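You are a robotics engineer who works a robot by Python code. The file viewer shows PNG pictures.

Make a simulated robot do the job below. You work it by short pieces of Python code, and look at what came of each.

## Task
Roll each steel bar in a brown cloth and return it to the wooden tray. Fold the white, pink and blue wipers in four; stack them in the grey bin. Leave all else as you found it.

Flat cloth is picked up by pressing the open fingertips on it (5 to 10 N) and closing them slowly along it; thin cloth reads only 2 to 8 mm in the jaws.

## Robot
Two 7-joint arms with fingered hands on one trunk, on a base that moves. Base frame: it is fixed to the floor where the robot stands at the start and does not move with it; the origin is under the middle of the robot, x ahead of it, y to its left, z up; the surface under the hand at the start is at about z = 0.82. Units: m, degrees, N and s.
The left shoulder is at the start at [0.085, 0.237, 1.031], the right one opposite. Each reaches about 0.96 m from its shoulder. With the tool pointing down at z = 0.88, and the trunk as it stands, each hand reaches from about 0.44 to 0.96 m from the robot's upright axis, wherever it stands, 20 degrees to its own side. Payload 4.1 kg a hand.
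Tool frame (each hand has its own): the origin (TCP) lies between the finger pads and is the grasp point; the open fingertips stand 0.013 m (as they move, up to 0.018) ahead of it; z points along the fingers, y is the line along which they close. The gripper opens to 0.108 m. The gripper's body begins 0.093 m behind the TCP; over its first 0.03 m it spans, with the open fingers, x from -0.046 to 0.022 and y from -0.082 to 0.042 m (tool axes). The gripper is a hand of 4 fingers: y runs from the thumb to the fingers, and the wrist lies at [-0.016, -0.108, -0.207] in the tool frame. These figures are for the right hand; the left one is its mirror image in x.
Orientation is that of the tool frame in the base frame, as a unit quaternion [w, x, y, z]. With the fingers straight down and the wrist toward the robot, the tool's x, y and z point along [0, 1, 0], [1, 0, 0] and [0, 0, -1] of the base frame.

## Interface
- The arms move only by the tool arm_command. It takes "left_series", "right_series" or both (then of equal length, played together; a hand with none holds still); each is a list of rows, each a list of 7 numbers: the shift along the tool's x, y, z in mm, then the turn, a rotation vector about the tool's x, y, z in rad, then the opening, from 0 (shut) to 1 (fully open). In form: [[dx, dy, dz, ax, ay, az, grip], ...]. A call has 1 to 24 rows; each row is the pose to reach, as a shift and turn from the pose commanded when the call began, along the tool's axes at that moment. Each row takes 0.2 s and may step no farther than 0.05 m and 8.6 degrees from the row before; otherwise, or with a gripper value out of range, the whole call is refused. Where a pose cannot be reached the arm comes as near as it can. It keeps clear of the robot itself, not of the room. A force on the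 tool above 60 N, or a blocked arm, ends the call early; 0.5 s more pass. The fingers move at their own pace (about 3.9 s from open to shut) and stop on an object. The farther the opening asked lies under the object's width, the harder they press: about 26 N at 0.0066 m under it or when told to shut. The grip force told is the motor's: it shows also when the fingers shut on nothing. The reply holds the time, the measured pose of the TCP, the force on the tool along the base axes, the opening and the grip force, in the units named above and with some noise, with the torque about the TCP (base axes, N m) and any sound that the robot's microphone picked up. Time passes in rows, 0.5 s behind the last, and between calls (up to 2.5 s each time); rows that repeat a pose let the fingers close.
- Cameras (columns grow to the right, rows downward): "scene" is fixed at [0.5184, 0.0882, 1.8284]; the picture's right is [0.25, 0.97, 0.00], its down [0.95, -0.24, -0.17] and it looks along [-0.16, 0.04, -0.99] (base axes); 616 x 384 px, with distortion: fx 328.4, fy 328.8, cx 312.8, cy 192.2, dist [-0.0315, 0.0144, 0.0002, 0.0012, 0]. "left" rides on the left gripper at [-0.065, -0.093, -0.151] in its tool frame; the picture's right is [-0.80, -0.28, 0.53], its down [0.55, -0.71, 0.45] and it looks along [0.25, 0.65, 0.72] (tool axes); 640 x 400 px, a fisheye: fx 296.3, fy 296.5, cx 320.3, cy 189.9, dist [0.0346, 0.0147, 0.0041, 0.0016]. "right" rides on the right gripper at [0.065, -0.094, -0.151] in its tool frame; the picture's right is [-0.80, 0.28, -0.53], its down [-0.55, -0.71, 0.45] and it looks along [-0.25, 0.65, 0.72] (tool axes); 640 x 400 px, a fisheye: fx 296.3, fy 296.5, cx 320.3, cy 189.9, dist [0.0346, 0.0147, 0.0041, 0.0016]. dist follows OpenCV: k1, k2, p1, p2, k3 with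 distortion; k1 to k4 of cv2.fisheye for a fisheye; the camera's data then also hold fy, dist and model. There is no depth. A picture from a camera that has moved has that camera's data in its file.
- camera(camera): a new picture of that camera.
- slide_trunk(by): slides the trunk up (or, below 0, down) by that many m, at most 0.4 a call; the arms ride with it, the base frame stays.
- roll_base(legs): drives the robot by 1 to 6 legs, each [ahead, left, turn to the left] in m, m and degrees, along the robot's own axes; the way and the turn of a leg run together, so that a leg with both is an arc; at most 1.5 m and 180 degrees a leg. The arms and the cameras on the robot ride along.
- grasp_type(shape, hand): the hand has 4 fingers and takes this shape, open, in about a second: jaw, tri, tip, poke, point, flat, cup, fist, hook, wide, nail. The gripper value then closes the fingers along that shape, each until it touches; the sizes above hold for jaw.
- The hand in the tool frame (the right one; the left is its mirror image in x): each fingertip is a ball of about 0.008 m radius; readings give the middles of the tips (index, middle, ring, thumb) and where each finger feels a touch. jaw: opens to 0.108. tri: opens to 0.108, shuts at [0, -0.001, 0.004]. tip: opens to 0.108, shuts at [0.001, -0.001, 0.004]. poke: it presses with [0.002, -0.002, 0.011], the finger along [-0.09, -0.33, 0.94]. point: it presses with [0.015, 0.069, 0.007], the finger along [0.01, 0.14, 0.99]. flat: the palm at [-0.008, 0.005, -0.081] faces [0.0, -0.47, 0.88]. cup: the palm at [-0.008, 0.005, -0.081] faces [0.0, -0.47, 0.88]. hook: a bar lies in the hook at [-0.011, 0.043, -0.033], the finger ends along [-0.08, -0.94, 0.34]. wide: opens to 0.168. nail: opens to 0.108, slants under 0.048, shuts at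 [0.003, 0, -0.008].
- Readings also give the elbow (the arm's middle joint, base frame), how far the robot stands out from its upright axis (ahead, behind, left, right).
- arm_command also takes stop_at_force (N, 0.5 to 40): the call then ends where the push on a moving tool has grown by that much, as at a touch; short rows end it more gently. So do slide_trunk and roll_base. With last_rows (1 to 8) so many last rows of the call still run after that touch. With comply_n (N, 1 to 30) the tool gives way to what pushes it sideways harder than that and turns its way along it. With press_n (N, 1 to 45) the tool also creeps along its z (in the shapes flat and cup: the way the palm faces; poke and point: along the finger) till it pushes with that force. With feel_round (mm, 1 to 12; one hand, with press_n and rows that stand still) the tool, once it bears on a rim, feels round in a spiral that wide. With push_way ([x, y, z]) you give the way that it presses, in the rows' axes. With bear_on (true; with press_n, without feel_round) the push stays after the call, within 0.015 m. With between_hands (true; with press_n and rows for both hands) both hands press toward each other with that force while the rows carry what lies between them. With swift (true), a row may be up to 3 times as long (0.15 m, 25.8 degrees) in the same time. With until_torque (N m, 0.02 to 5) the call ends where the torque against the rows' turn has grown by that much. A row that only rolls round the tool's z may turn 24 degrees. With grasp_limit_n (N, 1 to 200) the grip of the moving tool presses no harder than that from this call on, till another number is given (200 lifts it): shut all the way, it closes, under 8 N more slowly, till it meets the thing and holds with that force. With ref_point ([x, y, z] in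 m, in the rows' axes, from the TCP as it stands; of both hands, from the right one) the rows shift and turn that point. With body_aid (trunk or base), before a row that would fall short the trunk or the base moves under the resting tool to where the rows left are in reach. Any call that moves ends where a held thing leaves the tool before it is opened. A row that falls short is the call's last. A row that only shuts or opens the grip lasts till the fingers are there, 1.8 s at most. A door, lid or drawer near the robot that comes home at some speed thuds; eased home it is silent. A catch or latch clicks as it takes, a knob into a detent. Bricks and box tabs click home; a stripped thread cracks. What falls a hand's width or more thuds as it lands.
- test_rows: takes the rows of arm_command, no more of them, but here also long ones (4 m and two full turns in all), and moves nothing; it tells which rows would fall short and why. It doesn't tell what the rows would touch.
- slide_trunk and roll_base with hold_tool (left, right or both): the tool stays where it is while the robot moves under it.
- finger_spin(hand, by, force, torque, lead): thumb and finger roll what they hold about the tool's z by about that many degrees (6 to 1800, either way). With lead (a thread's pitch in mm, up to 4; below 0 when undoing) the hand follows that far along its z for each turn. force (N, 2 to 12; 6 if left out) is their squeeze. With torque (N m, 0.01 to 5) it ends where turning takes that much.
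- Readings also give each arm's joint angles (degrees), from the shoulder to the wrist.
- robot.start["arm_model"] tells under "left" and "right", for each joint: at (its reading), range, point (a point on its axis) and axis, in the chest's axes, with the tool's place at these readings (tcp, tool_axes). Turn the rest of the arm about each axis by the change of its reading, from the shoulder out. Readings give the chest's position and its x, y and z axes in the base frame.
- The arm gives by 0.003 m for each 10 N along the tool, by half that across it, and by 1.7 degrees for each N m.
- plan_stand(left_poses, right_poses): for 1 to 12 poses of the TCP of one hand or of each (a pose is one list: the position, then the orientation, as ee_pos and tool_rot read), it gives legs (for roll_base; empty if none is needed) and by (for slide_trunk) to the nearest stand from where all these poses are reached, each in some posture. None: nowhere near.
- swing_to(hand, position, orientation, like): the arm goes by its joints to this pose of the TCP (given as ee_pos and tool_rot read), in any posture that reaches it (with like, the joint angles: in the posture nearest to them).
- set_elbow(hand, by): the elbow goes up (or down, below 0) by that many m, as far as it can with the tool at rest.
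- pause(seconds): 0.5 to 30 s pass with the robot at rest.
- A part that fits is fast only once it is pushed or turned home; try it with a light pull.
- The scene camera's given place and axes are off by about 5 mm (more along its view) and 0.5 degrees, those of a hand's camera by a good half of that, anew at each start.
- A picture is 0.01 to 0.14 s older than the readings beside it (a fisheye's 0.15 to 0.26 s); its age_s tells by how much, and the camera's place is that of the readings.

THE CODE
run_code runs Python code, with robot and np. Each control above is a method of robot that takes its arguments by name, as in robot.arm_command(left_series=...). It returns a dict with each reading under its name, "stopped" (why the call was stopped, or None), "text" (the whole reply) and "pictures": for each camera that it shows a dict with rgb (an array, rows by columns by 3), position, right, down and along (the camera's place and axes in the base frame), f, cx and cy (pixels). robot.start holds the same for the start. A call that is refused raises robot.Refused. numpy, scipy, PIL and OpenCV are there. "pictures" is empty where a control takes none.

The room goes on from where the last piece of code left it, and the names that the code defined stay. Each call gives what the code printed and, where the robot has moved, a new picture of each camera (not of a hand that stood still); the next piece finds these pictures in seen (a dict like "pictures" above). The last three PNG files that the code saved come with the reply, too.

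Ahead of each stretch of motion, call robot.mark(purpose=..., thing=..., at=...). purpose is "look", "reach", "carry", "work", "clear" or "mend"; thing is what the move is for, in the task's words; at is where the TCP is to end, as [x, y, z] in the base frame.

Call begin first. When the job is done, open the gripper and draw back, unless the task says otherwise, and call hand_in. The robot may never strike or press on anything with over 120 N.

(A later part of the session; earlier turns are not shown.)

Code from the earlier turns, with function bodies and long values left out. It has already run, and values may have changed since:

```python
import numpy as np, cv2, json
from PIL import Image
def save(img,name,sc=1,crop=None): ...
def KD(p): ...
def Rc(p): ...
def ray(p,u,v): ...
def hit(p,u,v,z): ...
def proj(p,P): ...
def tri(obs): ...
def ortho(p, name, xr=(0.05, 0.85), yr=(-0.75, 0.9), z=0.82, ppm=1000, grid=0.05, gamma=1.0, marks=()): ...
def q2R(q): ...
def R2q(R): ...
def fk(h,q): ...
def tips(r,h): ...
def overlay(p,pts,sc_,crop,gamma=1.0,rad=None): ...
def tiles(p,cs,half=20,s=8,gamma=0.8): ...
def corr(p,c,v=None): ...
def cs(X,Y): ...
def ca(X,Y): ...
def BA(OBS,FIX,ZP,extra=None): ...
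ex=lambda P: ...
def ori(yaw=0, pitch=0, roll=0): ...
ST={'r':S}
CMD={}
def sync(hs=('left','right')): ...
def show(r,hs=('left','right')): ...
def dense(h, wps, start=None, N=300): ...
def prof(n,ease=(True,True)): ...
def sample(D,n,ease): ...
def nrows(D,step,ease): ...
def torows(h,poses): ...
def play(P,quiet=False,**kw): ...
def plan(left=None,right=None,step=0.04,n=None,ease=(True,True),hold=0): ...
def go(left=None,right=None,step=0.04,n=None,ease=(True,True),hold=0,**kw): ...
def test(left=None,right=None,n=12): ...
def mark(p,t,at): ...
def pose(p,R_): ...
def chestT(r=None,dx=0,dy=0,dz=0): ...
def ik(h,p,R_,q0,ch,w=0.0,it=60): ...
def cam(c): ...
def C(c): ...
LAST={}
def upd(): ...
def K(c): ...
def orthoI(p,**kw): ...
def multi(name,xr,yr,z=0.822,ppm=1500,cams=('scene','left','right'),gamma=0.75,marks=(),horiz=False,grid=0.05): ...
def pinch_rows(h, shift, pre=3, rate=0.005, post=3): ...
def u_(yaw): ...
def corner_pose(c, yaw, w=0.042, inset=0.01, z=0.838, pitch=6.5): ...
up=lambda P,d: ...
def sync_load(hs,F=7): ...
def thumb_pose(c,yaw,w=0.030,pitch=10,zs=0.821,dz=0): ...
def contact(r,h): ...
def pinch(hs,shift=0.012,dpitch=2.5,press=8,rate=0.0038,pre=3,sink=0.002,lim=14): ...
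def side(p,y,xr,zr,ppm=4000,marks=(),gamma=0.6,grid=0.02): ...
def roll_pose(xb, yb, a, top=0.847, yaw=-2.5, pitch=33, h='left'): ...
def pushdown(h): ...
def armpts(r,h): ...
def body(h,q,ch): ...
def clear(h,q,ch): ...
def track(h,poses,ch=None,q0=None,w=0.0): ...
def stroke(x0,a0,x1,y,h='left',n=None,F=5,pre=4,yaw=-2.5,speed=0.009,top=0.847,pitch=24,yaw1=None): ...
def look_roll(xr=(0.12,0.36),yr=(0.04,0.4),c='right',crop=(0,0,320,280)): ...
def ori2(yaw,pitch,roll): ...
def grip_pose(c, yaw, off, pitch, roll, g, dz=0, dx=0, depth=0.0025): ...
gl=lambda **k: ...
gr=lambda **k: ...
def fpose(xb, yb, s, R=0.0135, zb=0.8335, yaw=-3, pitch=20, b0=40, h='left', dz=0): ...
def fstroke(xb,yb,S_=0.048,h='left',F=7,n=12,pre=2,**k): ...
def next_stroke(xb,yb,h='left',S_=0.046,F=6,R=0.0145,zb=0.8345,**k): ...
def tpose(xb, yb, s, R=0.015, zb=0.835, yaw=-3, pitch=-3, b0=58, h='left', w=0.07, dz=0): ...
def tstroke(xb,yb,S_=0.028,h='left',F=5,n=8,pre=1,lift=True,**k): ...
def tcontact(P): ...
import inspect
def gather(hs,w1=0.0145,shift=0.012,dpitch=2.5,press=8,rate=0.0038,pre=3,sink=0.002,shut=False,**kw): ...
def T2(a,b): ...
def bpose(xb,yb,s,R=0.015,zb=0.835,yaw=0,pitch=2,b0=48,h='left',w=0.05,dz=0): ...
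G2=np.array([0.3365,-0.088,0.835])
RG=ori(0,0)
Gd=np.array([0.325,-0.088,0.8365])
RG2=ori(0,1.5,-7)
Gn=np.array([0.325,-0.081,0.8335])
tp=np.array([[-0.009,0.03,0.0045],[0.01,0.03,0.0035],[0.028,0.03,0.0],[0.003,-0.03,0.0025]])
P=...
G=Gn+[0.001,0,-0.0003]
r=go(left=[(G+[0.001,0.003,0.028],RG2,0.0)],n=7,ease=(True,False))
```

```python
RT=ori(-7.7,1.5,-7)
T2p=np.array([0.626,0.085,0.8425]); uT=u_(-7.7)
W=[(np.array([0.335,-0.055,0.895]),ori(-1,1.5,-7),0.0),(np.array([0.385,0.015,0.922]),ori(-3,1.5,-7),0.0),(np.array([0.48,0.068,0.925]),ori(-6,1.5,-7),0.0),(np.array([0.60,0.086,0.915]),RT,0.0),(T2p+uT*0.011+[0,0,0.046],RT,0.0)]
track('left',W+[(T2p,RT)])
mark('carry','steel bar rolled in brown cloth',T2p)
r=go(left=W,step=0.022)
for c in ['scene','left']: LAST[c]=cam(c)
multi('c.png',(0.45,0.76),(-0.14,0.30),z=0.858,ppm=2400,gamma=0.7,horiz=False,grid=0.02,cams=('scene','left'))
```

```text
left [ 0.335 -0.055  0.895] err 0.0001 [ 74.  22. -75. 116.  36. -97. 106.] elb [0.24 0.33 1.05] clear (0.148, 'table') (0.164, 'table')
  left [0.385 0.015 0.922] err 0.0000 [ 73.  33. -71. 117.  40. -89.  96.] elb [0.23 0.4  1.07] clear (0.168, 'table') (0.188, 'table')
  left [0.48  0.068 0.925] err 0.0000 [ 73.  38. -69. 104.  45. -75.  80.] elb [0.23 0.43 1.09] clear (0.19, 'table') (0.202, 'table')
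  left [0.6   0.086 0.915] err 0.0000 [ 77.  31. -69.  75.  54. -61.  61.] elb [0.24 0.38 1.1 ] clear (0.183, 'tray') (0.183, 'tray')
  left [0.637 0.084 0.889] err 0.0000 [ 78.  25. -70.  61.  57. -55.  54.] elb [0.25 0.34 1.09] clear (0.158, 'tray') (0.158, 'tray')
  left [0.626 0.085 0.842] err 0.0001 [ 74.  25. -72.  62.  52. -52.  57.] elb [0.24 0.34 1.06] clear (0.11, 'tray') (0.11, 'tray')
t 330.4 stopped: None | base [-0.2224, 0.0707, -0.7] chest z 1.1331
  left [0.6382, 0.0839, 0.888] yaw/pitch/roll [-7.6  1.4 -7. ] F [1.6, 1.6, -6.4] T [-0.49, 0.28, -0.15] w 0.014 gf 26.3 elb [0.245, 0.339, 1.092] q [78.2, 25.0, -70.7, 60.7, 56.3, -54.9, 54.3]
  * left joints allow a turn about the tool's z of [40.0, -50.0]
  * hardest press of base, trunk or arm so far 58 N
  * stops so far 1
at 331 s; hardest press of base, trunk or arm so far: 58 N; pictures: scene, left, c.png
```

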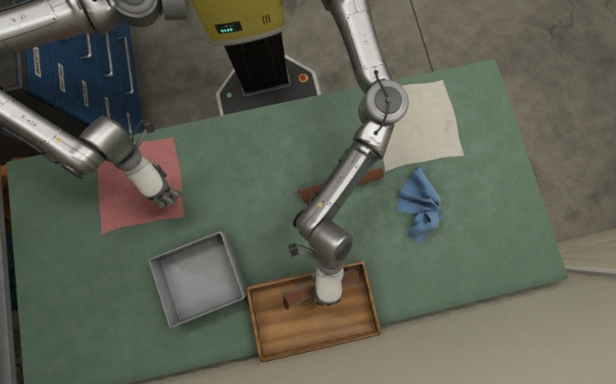

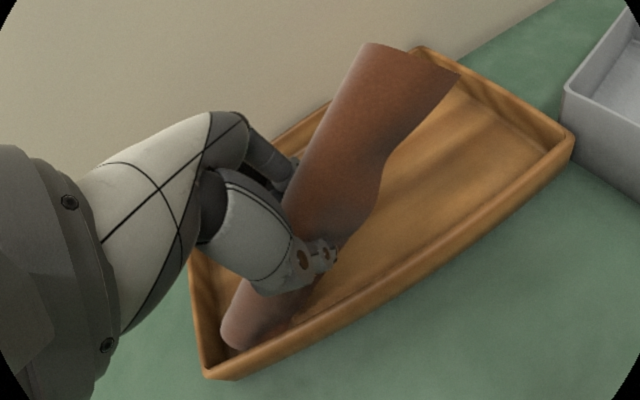

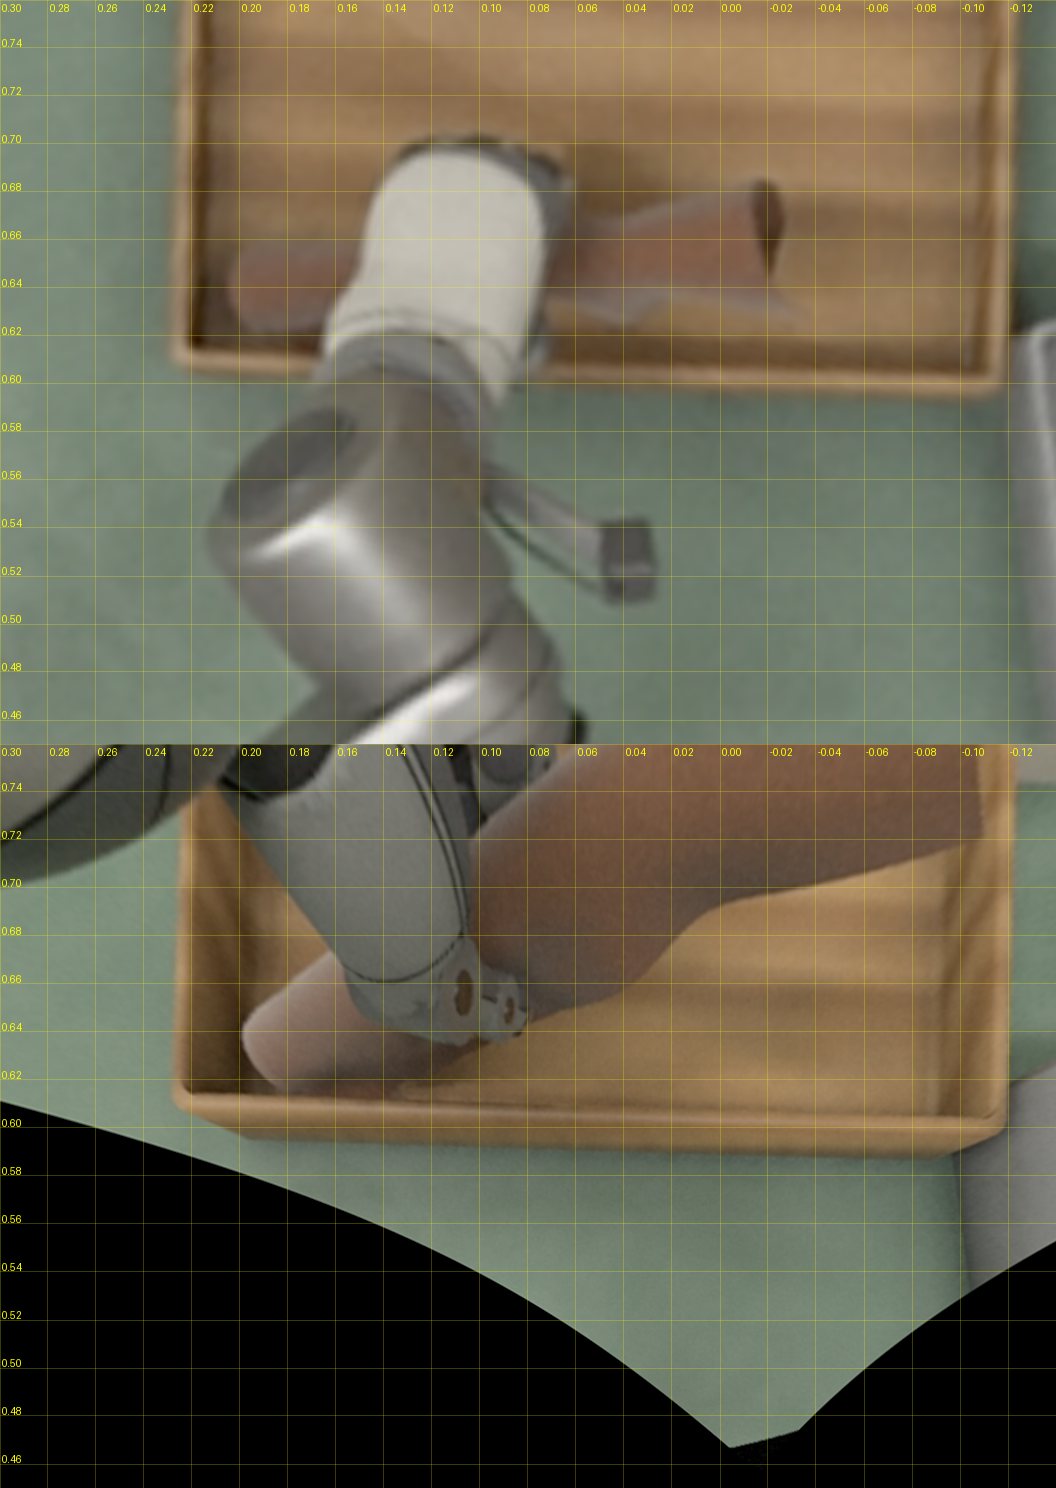

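```python
r=ST['r']; print(r['text'])
Lk=K('left');Sk=K('scene')
print('right end',tri([(Lk,385,47),(Sk,286.5,300)]))
print('left end',tri([(Lk,233,338),(Sk,358,278)]))
Image.fromarray(overlay(Sk,[],5,(130,160,450,384),0.8)).save('a.png')
Image.fromarray(overlay(Lk,[],3,(160,0,640,400),0.7)).save('b.png')
A=orthoI(corr(robot.start['pictures']['scene'],'scene') if False else Sk,xr=(0.3,0.85),yr=(-0.42,0.42),z=0.858,ppm=1500,gamma=0.8,grid=0.05)
Image.fromarray(A).save('c.png')
d=np.abs(robot.start['pictures']['scene']['rgb'].astype(int)-LAST['scene']['rgb'].astype(int))
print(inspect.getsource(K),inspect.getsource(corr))
```

```text
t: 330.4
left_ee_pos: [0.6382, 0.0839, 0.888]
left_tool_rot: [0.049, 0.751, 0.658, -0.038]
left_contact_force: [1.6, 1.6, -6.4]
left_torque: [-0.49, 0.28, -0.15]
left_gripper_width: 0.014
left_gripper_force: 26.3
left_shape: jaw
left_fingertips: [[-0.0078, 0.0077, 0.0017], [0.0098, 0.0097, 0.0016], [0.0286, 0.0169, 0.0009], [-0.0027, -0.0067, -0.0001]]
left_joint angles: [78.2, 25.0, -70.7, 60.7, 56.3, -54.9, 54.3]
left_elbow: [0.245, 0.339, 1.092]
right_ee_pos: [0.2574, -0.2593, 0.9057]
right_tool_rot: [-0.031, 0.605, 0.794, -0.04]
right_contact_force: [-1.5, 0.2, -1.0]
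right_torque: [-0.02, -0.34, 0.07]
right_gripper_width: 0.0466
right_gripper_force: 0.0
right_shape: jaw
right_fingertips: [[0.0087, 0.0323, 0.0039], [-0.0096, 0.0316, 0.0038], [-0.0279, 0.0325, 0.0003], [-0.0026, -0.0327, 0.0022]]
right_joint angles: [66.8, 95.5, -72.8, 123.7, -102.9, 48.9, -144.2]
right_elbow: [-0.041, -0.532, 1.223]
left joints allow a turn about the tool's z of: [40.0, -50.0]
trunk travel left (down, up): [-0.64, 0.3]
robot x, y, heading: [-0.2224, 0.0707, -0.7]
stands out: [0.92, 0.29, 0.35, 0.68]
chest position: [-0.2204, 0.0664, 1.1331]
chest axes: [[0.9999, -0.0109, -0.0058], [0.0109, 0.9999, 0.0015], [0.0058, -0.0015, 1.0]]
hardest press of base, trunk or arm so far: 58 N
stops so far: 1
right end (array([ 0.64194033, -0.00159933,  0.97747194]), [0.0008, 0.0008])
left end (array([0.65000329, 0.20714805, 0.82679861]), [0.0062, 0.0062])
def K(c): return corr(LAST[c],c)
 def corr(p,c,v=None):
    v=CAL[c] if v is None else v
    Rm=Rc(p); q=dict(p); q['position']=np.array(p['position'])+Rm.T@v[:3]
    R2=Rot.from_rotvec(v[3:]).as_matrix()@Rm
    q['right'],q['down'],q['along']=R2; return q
at 331 s; hardest press of base, trunk or arm so far: 58 N; pictures: a.png, b.png, c.png
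```

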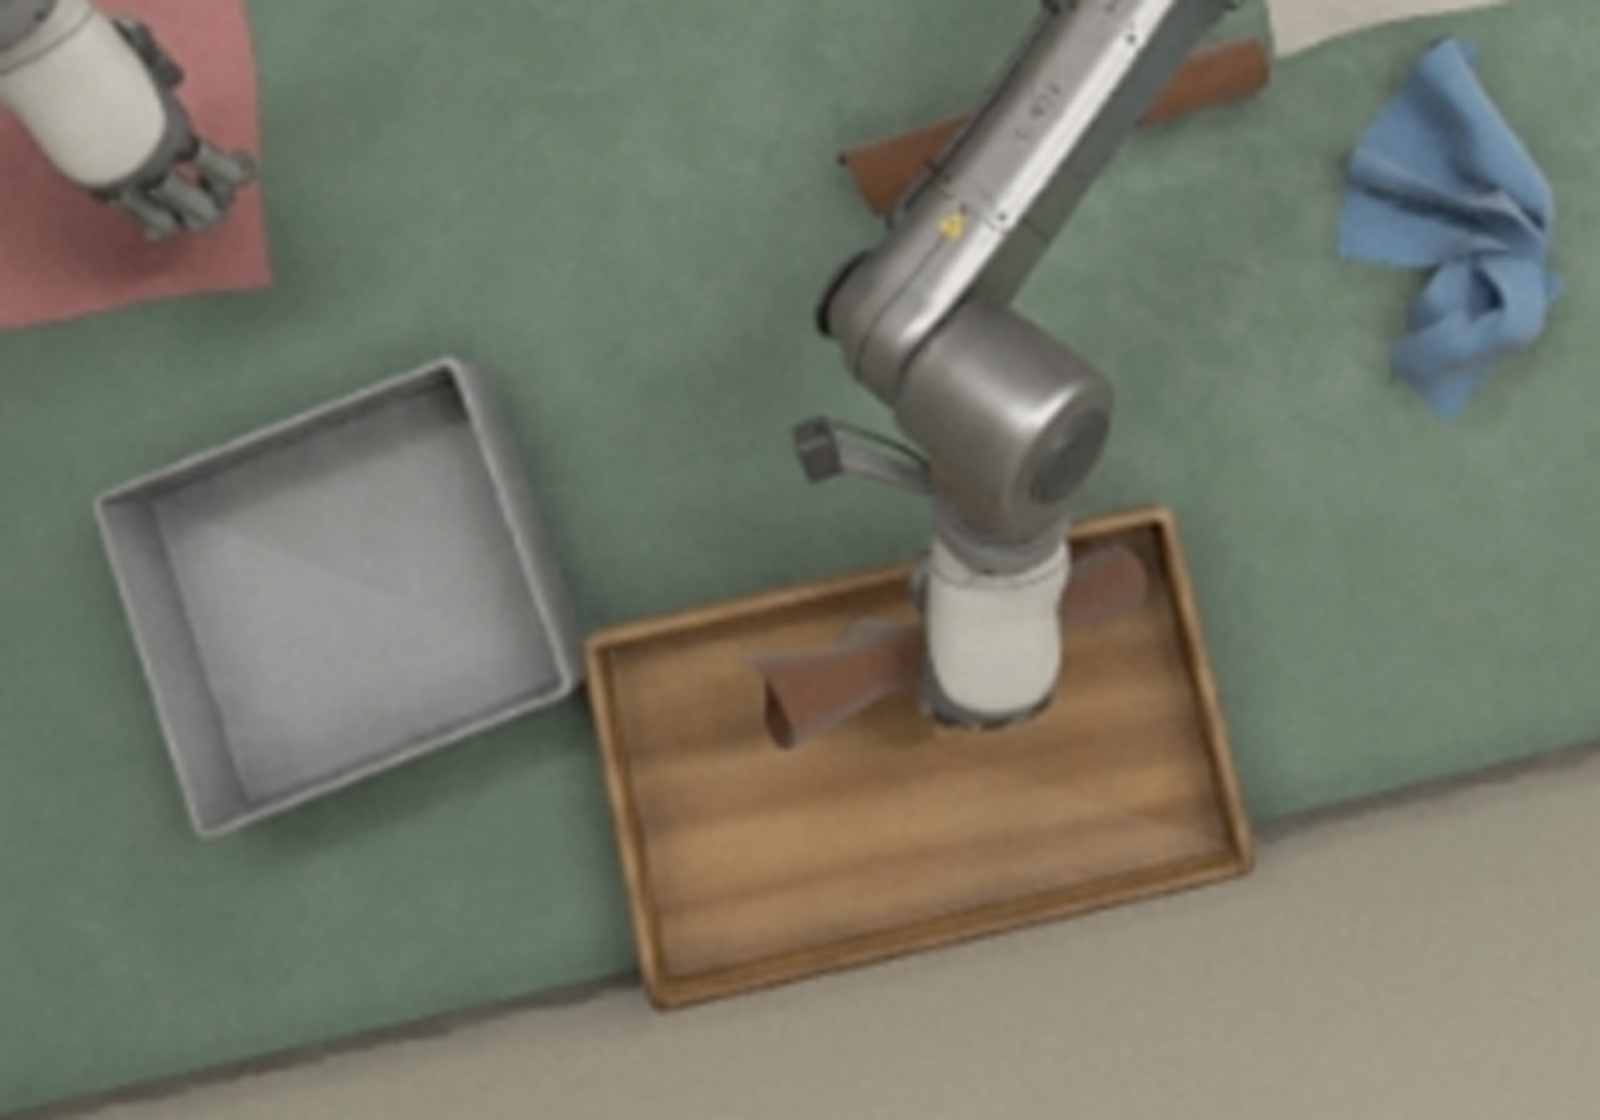

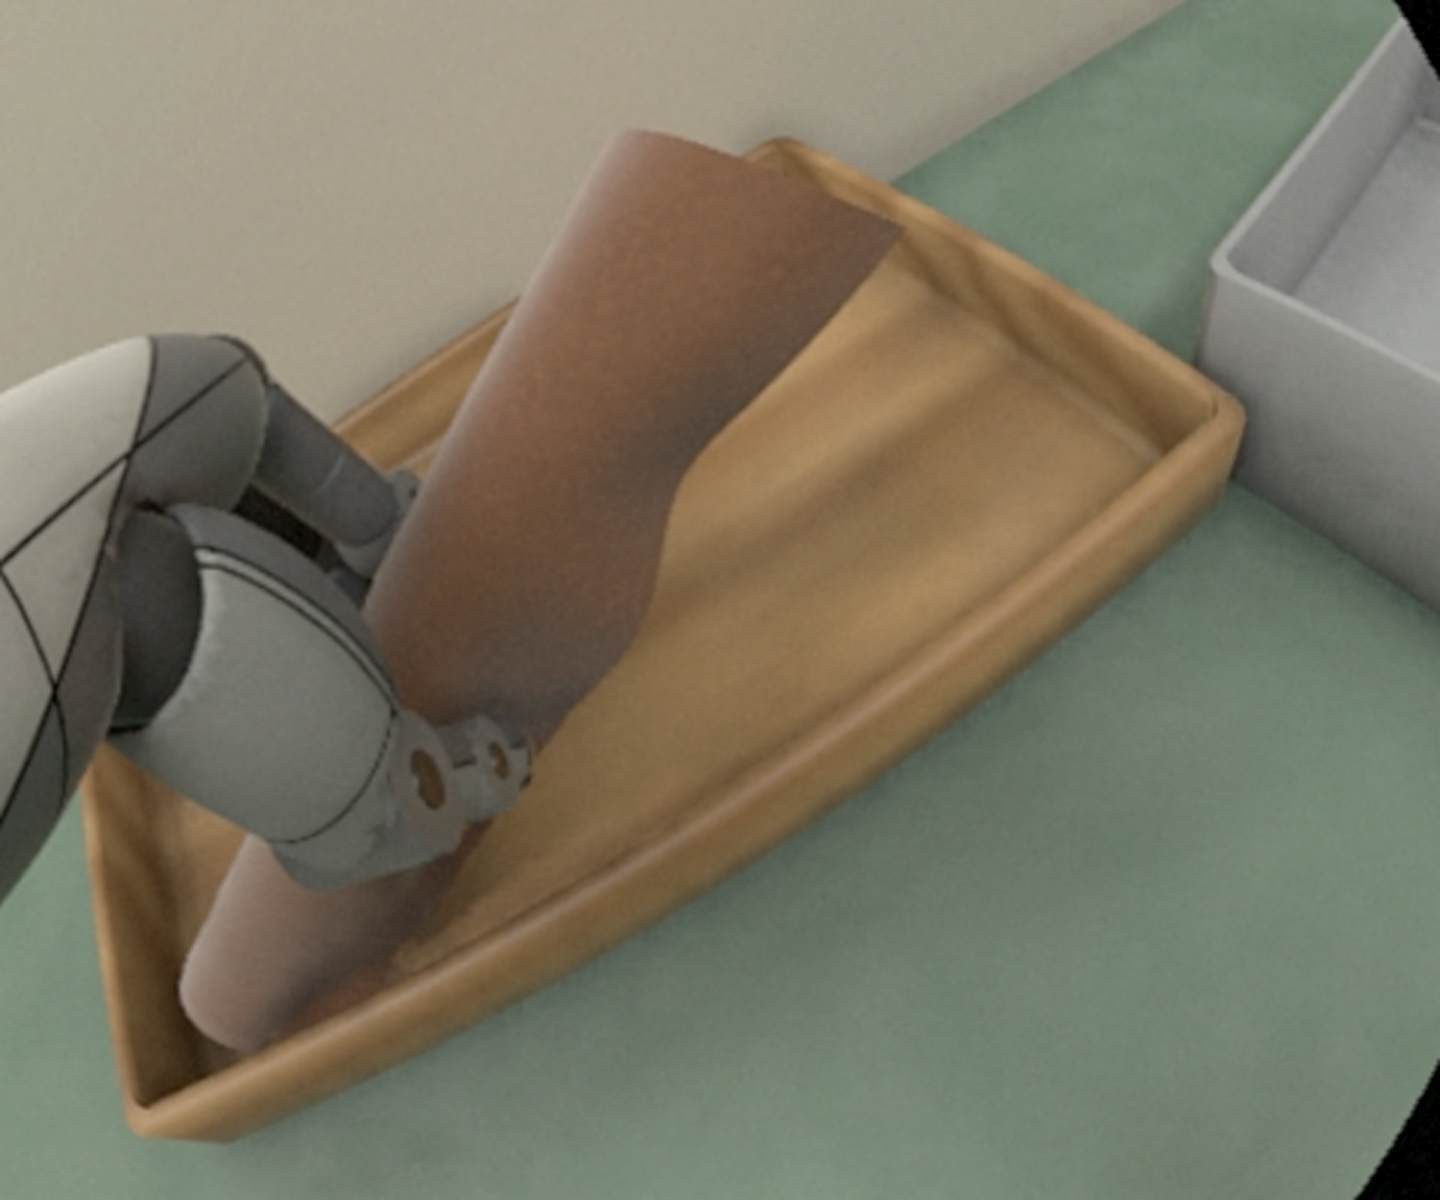

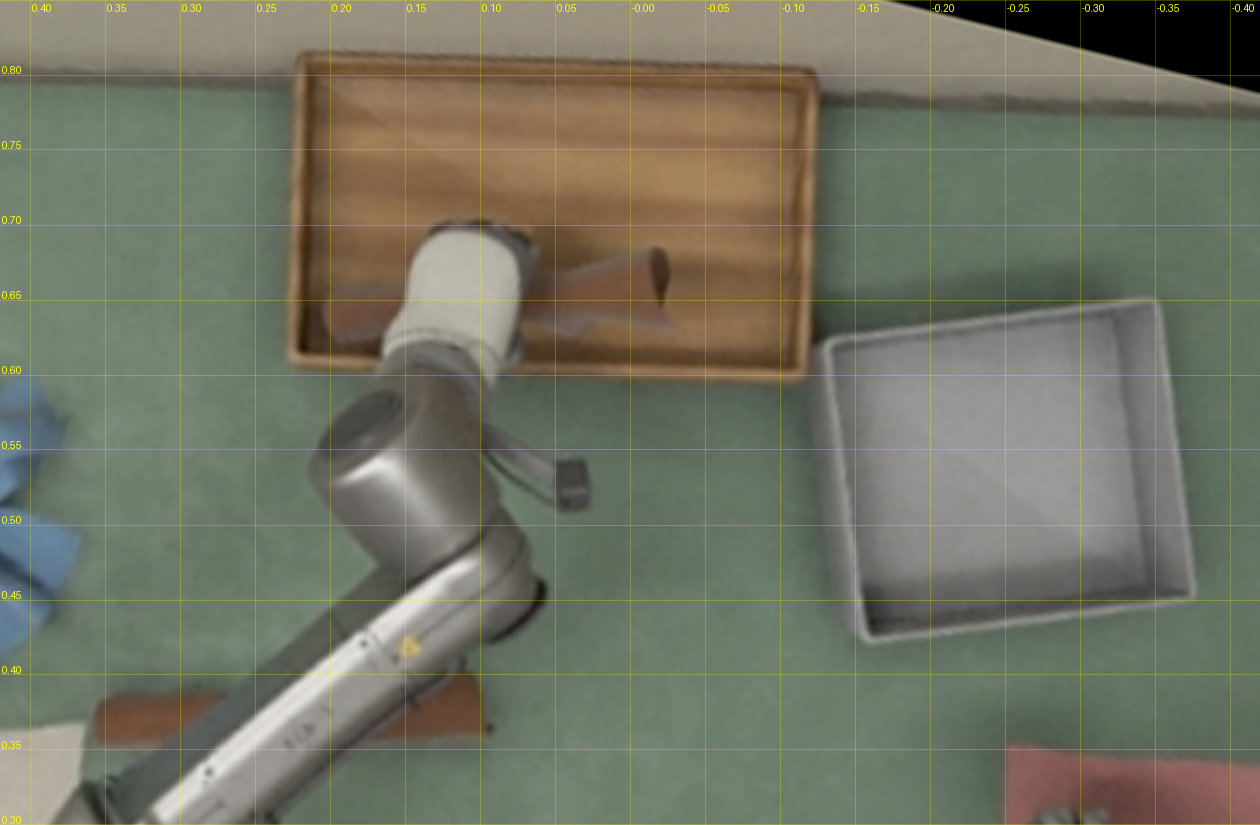

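```python
sync(['left'])
RT=ori(-2.5,11,-3)
T2p=np.array([0.718,0.054,0.8435])
W=[(np.array([0.675,0.076,0.892]),ori(-5,6,-4),0.0),(np.array([0.712,0.066,0.880]),ori(-3,10,-3),0.0),(np.array([0.721,0.058,0.860]),RT,0.0),(T2p,RT,0.0)]
track('left',W); test(left=W)
```

```text
left [0.675 0.076 0.892] err 0.0000 [ 81.  18. -73.  48.  53. -51.  54.] elb [0.25 0.29 1.09] clear (0.147, 'tray') (0.147, 'tray')
  left [0.712 0.066 0.88 ] err 0.0020 [  89.    5. -108.   21.   90.  -34.   49.] elb [0.24 0.19 1.1 ] clear (0.125, 'tray') (0.125, 'tray')
  left [0.721 0.058 0.86 ] err 0.0193 [  89.    6. -116.   26.   89.  -30.   58.] elb [0.23 0.18 1.08] clear (0.089, 'tray') (0.089, 'tray')
  left [0.718 0.054 0.844] err 0.0191 [  87.    4. -118.   24.   89.  -29.   59.] elb [0.23 0.17 1.07] clear (0.073, 'tray') (0.073, 'tray')
left hand would fall short: row 7, 8, 9, 10, 11, 12 (row 7: the arm is stretched; short by 0.005 m and 0.0 degrees; no clear posture reaches the last pose from here; it does with the base 0.1 m ahead and 0.0 to the left; with body_aid the robot looks for a place from which the rows are in reach)
left fingertips at the last pose, as now bent (base frame): [[0.725, 0.046, 0.845], [0.726, 0.063, 0.843], [0.735, 0.081, 0.846], [0.71, 0.052, 0.844]]
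at 331 s; hardest press of base, trunk or arm so far: 58 N; pictures: scene
```

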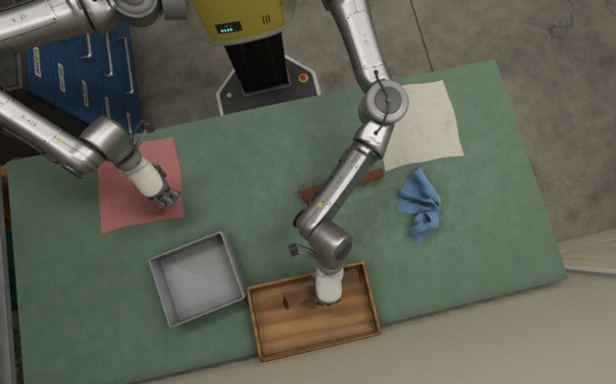

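```python
RT=ori(-2.5,21,0)
T2p=np.array([0.712,0.056,0.842])
W=[(np.array([0.672,0.077,0.892]),ori(-5,10,-4),0.0),(np.array([0.706,0.067,0.880]),ori(-3,18,-1),0.0),(np.array([0.716,0.060,0.860]),RT,0.0),(T2p,RT,0.0)]
track('left',W); test(left=W)
```

```text
left [0.672 0.077 0.892] err 0.0000 [ 78.  21. -73.  55.  45. -50.  62.] elb [0.25 0.31 1.08] clear (0.13, 'tray') (0.13, 'tray')
  left [0.706 0.067 0.88 ] err 0.0000 [ 78.  14. -77.  42.  34. -43.  68.] elb [0.25 0.27 1.06] clear (0.085, 'tray') (0.085, 'tray')
  left [0.716 0.06  0.86 ] err 0.0000 [ 77.   9. -79.  33.  30. -37.  71.] elb [0.24 0.24 1.05] clear (0.051, 'tray') (0.051, 'tray')
  left [0.712 0.056 0.842] err 0.0000 [ 76.   8. -80.  31.  29. -36.  72.] elb [0.24 0.23 1.04] clear (0.033, 'tray') (0.033, 'tray')
every row is in reach
left fingertips at the last pose, as now bent (base frame): [[0.719, 0.048, 0.845], [0.72, 0.065, 0.844], [0.728, 0.083, 0.849], [0.704, 0.054, 0.841]]
at 331 s; hardest press of base, trunk or arm so far: 58 N; pictures: scene
```

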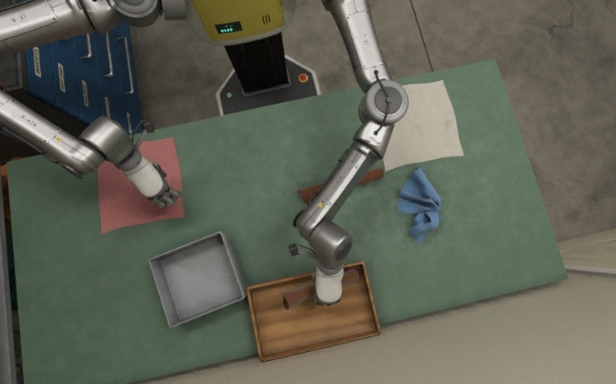

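```python
W[-1]=(np.array([0.712,0.056,0.8445]),RT,0.0)
mark('mend','steel bar rolled in brown cloth',W[-1][0])
r=go(left=W,n=14)
print(tips(r,'left').round(4))
for c in ['scene','left']: LAST[c]=cam(c)
Image.fromarray(overlay(K('left'),[],3,(100,0,580,400),0.7)).save('b.png')
Image.fromarray(orthoI(K('scene'),xr=(0.55,0.85),yr=(-0.2,0.3),z=0.845,ppm=2600,gamma=0.7,grid=0.05)).save('c.png')
```

```text
t 334.8 stopped: None | base [-0.2226, 0.0707, -0.7] chest z 1.1332
  left [0.7133, 0.055, 0.8455] yaw/pitch/roll [-2.4 21.5  0.1] F [-1.7, 1.5, -4.7] T [0.01, 0.08, 0.04] w 0.0097 gf 25.8 elb [0.228, 0.228, 1.041] q [76.2, 7.0, -78.3, 29.5, 27.2, -35.4, 71.9]
  * left_touch [[-0.0111, 0.0164, -0.023], None, None, None]
  * left joints allow a turn about the tool's z of [20.0, -10.0]
  * hardest press of base, trunk or arm so far 58 N
  * stops so far 1
[[0.7216 0.0451 0.8458]
 [0.7199 0.0645 0.8461]
 [0.7277 0.0828 0.8511]
 [0.7091 0.0531 0.8431]]
at 336 s; hardest press of base, trunk or arm so far: 58 N; pictures: scene, left, b.png, c.png
```

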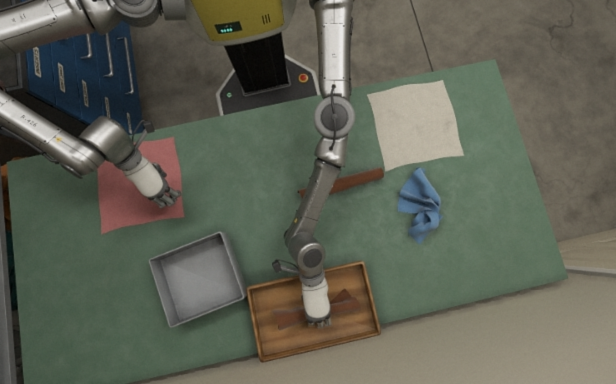

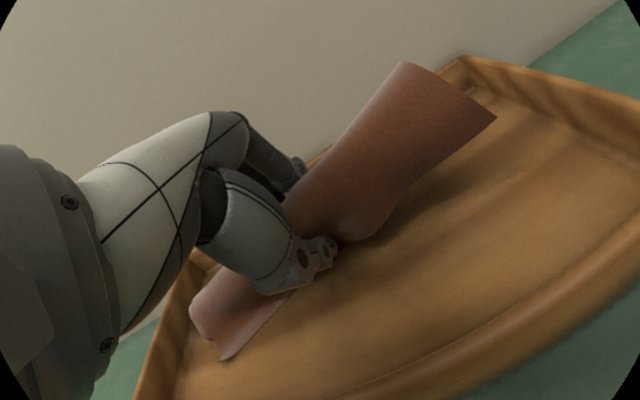

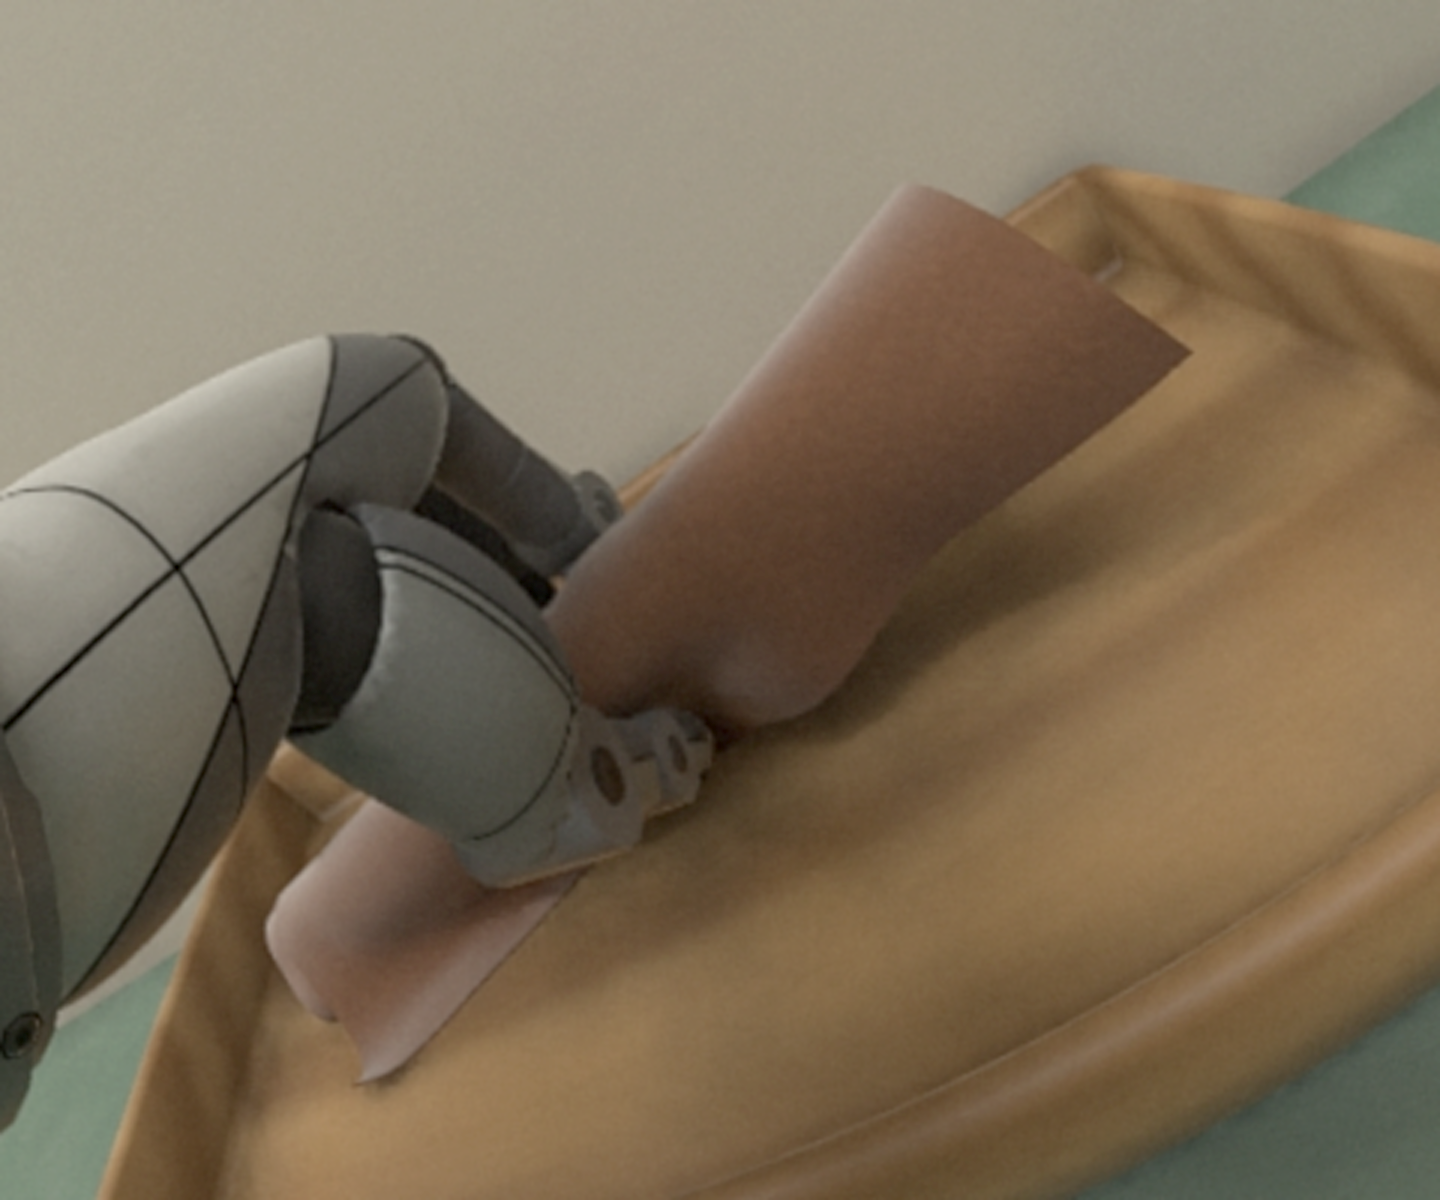

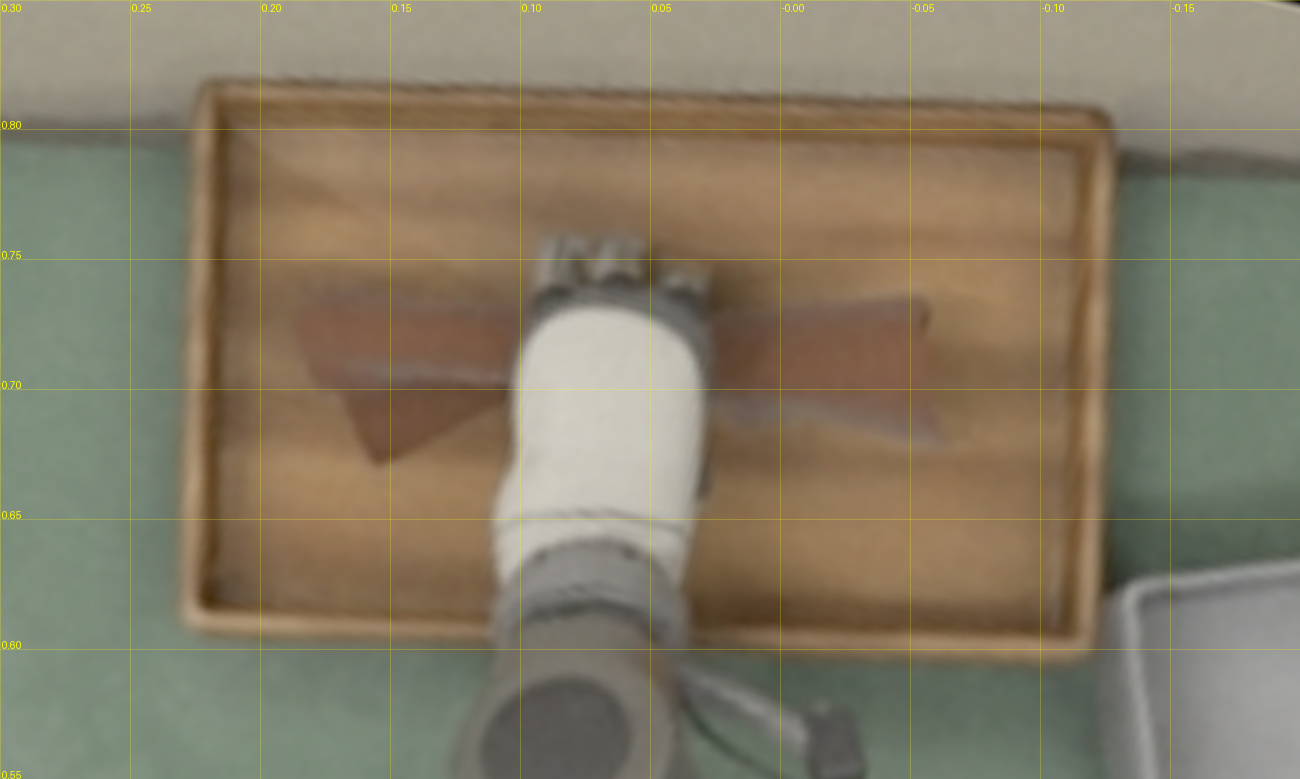

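```python
p,R_=CMD['left']
P=[]
for i,w in enumerate([0.014,0.018,0.022,0.026,0.030,0.034,0.038,0.043,0.048]):
    s=(i+1)/9
    P.append((np.array([0.712+0.004*s,0.056,0.8435+0.0085*s]),R_,w/0.108))
mark('clear','steel bar rolled in brown cloth',[0.70,0.056,0.895])
r=play({'left':P+[P[-1]]}); print(tips(r,'left').round(4))
for c in ['scene','left']: LAST[c]=cam(c)
Image.fromarray(overlay(K('left'),[],3,(100,0,580,400),0.7)).save('b.png')
Image.fromarray(orthoI(K('scene'),xr=(0.55,0.85),yr=(-0.2,0.3),z=0.845,ppm=2600,gamma=0.7,grid=0.05)).save('c.png')
```

```text
t 338.9 stopped: None | base [-0.2226, 0.0707, -0.7] chest z 1.1332
  left [0.7173, 0.0549, 0.8539] yaw/pitch/roll [-2.4 21.4  0.1] F [0.7, 1.3, 3.0] T [-0.19, 0.15, -0.08] w 0.0508 gf 0.1 elb [0.227, 0.216, 1.047] q [77.4, 5.4, -78.3, 25.7, 30.4, -34.0, 69.0]
  * left_touch [None, None, None, [0.0002, -0.0405, 0.0132]]
  * left joints allow a turn about the tool's z of [20.0, 0.0]
  * hardest press of base, trunk or arm so far 58 N
  * stops so far 1
[[0.7485 0.0448 0.8611]
 [0.7479 0.0628 0.8612]
 [0.7483 0.0817 0.8649]
 [0.6852 0.0597 0.8379]]
at 339 s; hardest press of base, trunk or arm so far: 58 N; pictures: scene, left, b.png, c.png
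```

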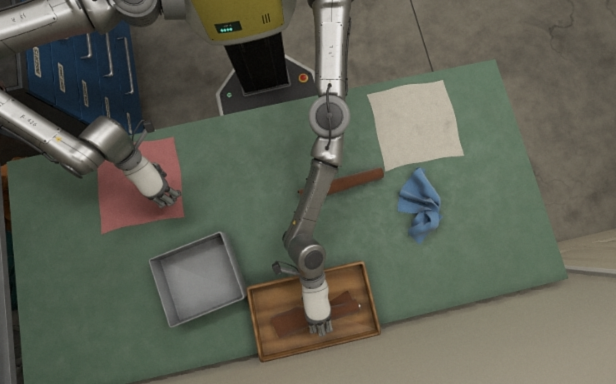

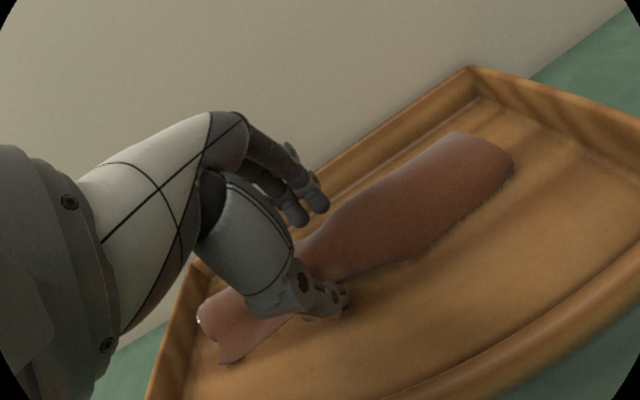

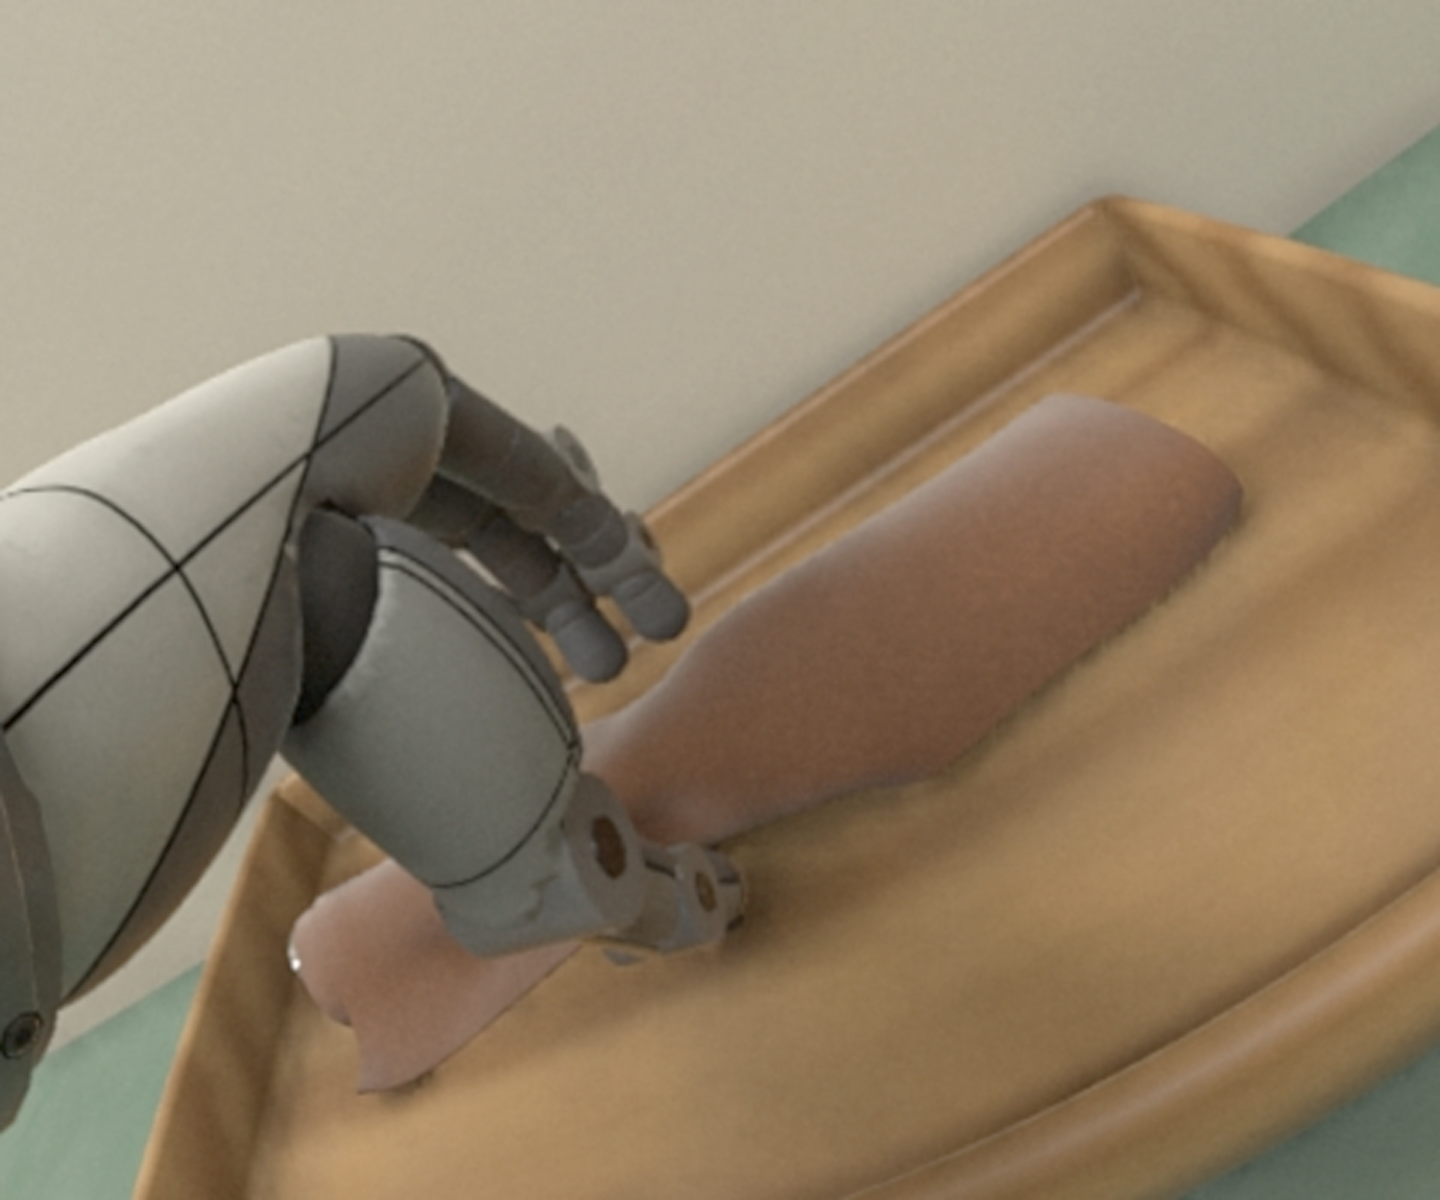

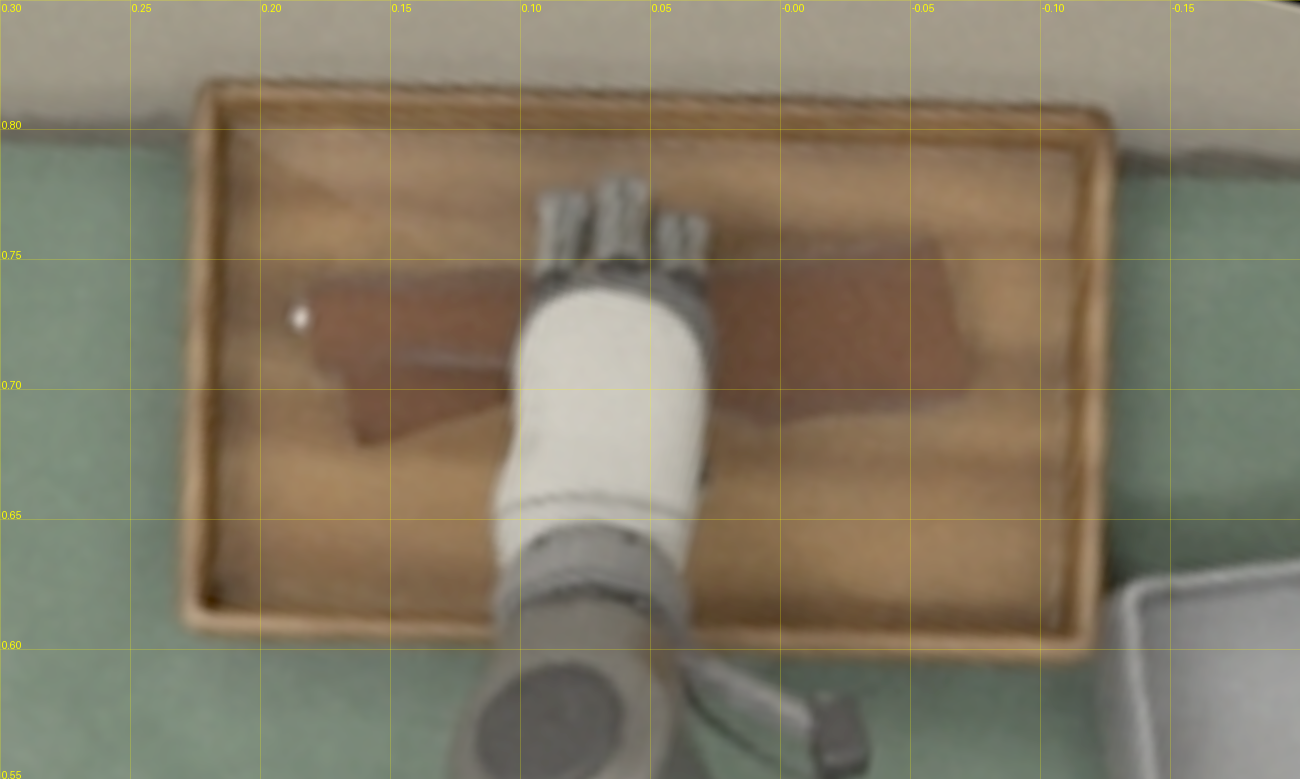

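```python
S0=corr(robot.start['pictures']['scene'],'scene')
A=orthoI(S0,xr=(0.40,0.84),yr=(-0.40,0.30),z=0.858,ppm=2000,gamma=0.7,grid=0.05)
B=orthoI(K('scene'),xr=(0.40,0.84),yr=(-0.40,0.30),z=0.858,ppm=2000,gamma=0.7,grid=0.05)
Image.fromarray(np.vstack([A,B])).save('a.png')
```

```text
at 339 s; hardest press of base, trunk or arm so far: 58 N; pictures: a.png
```

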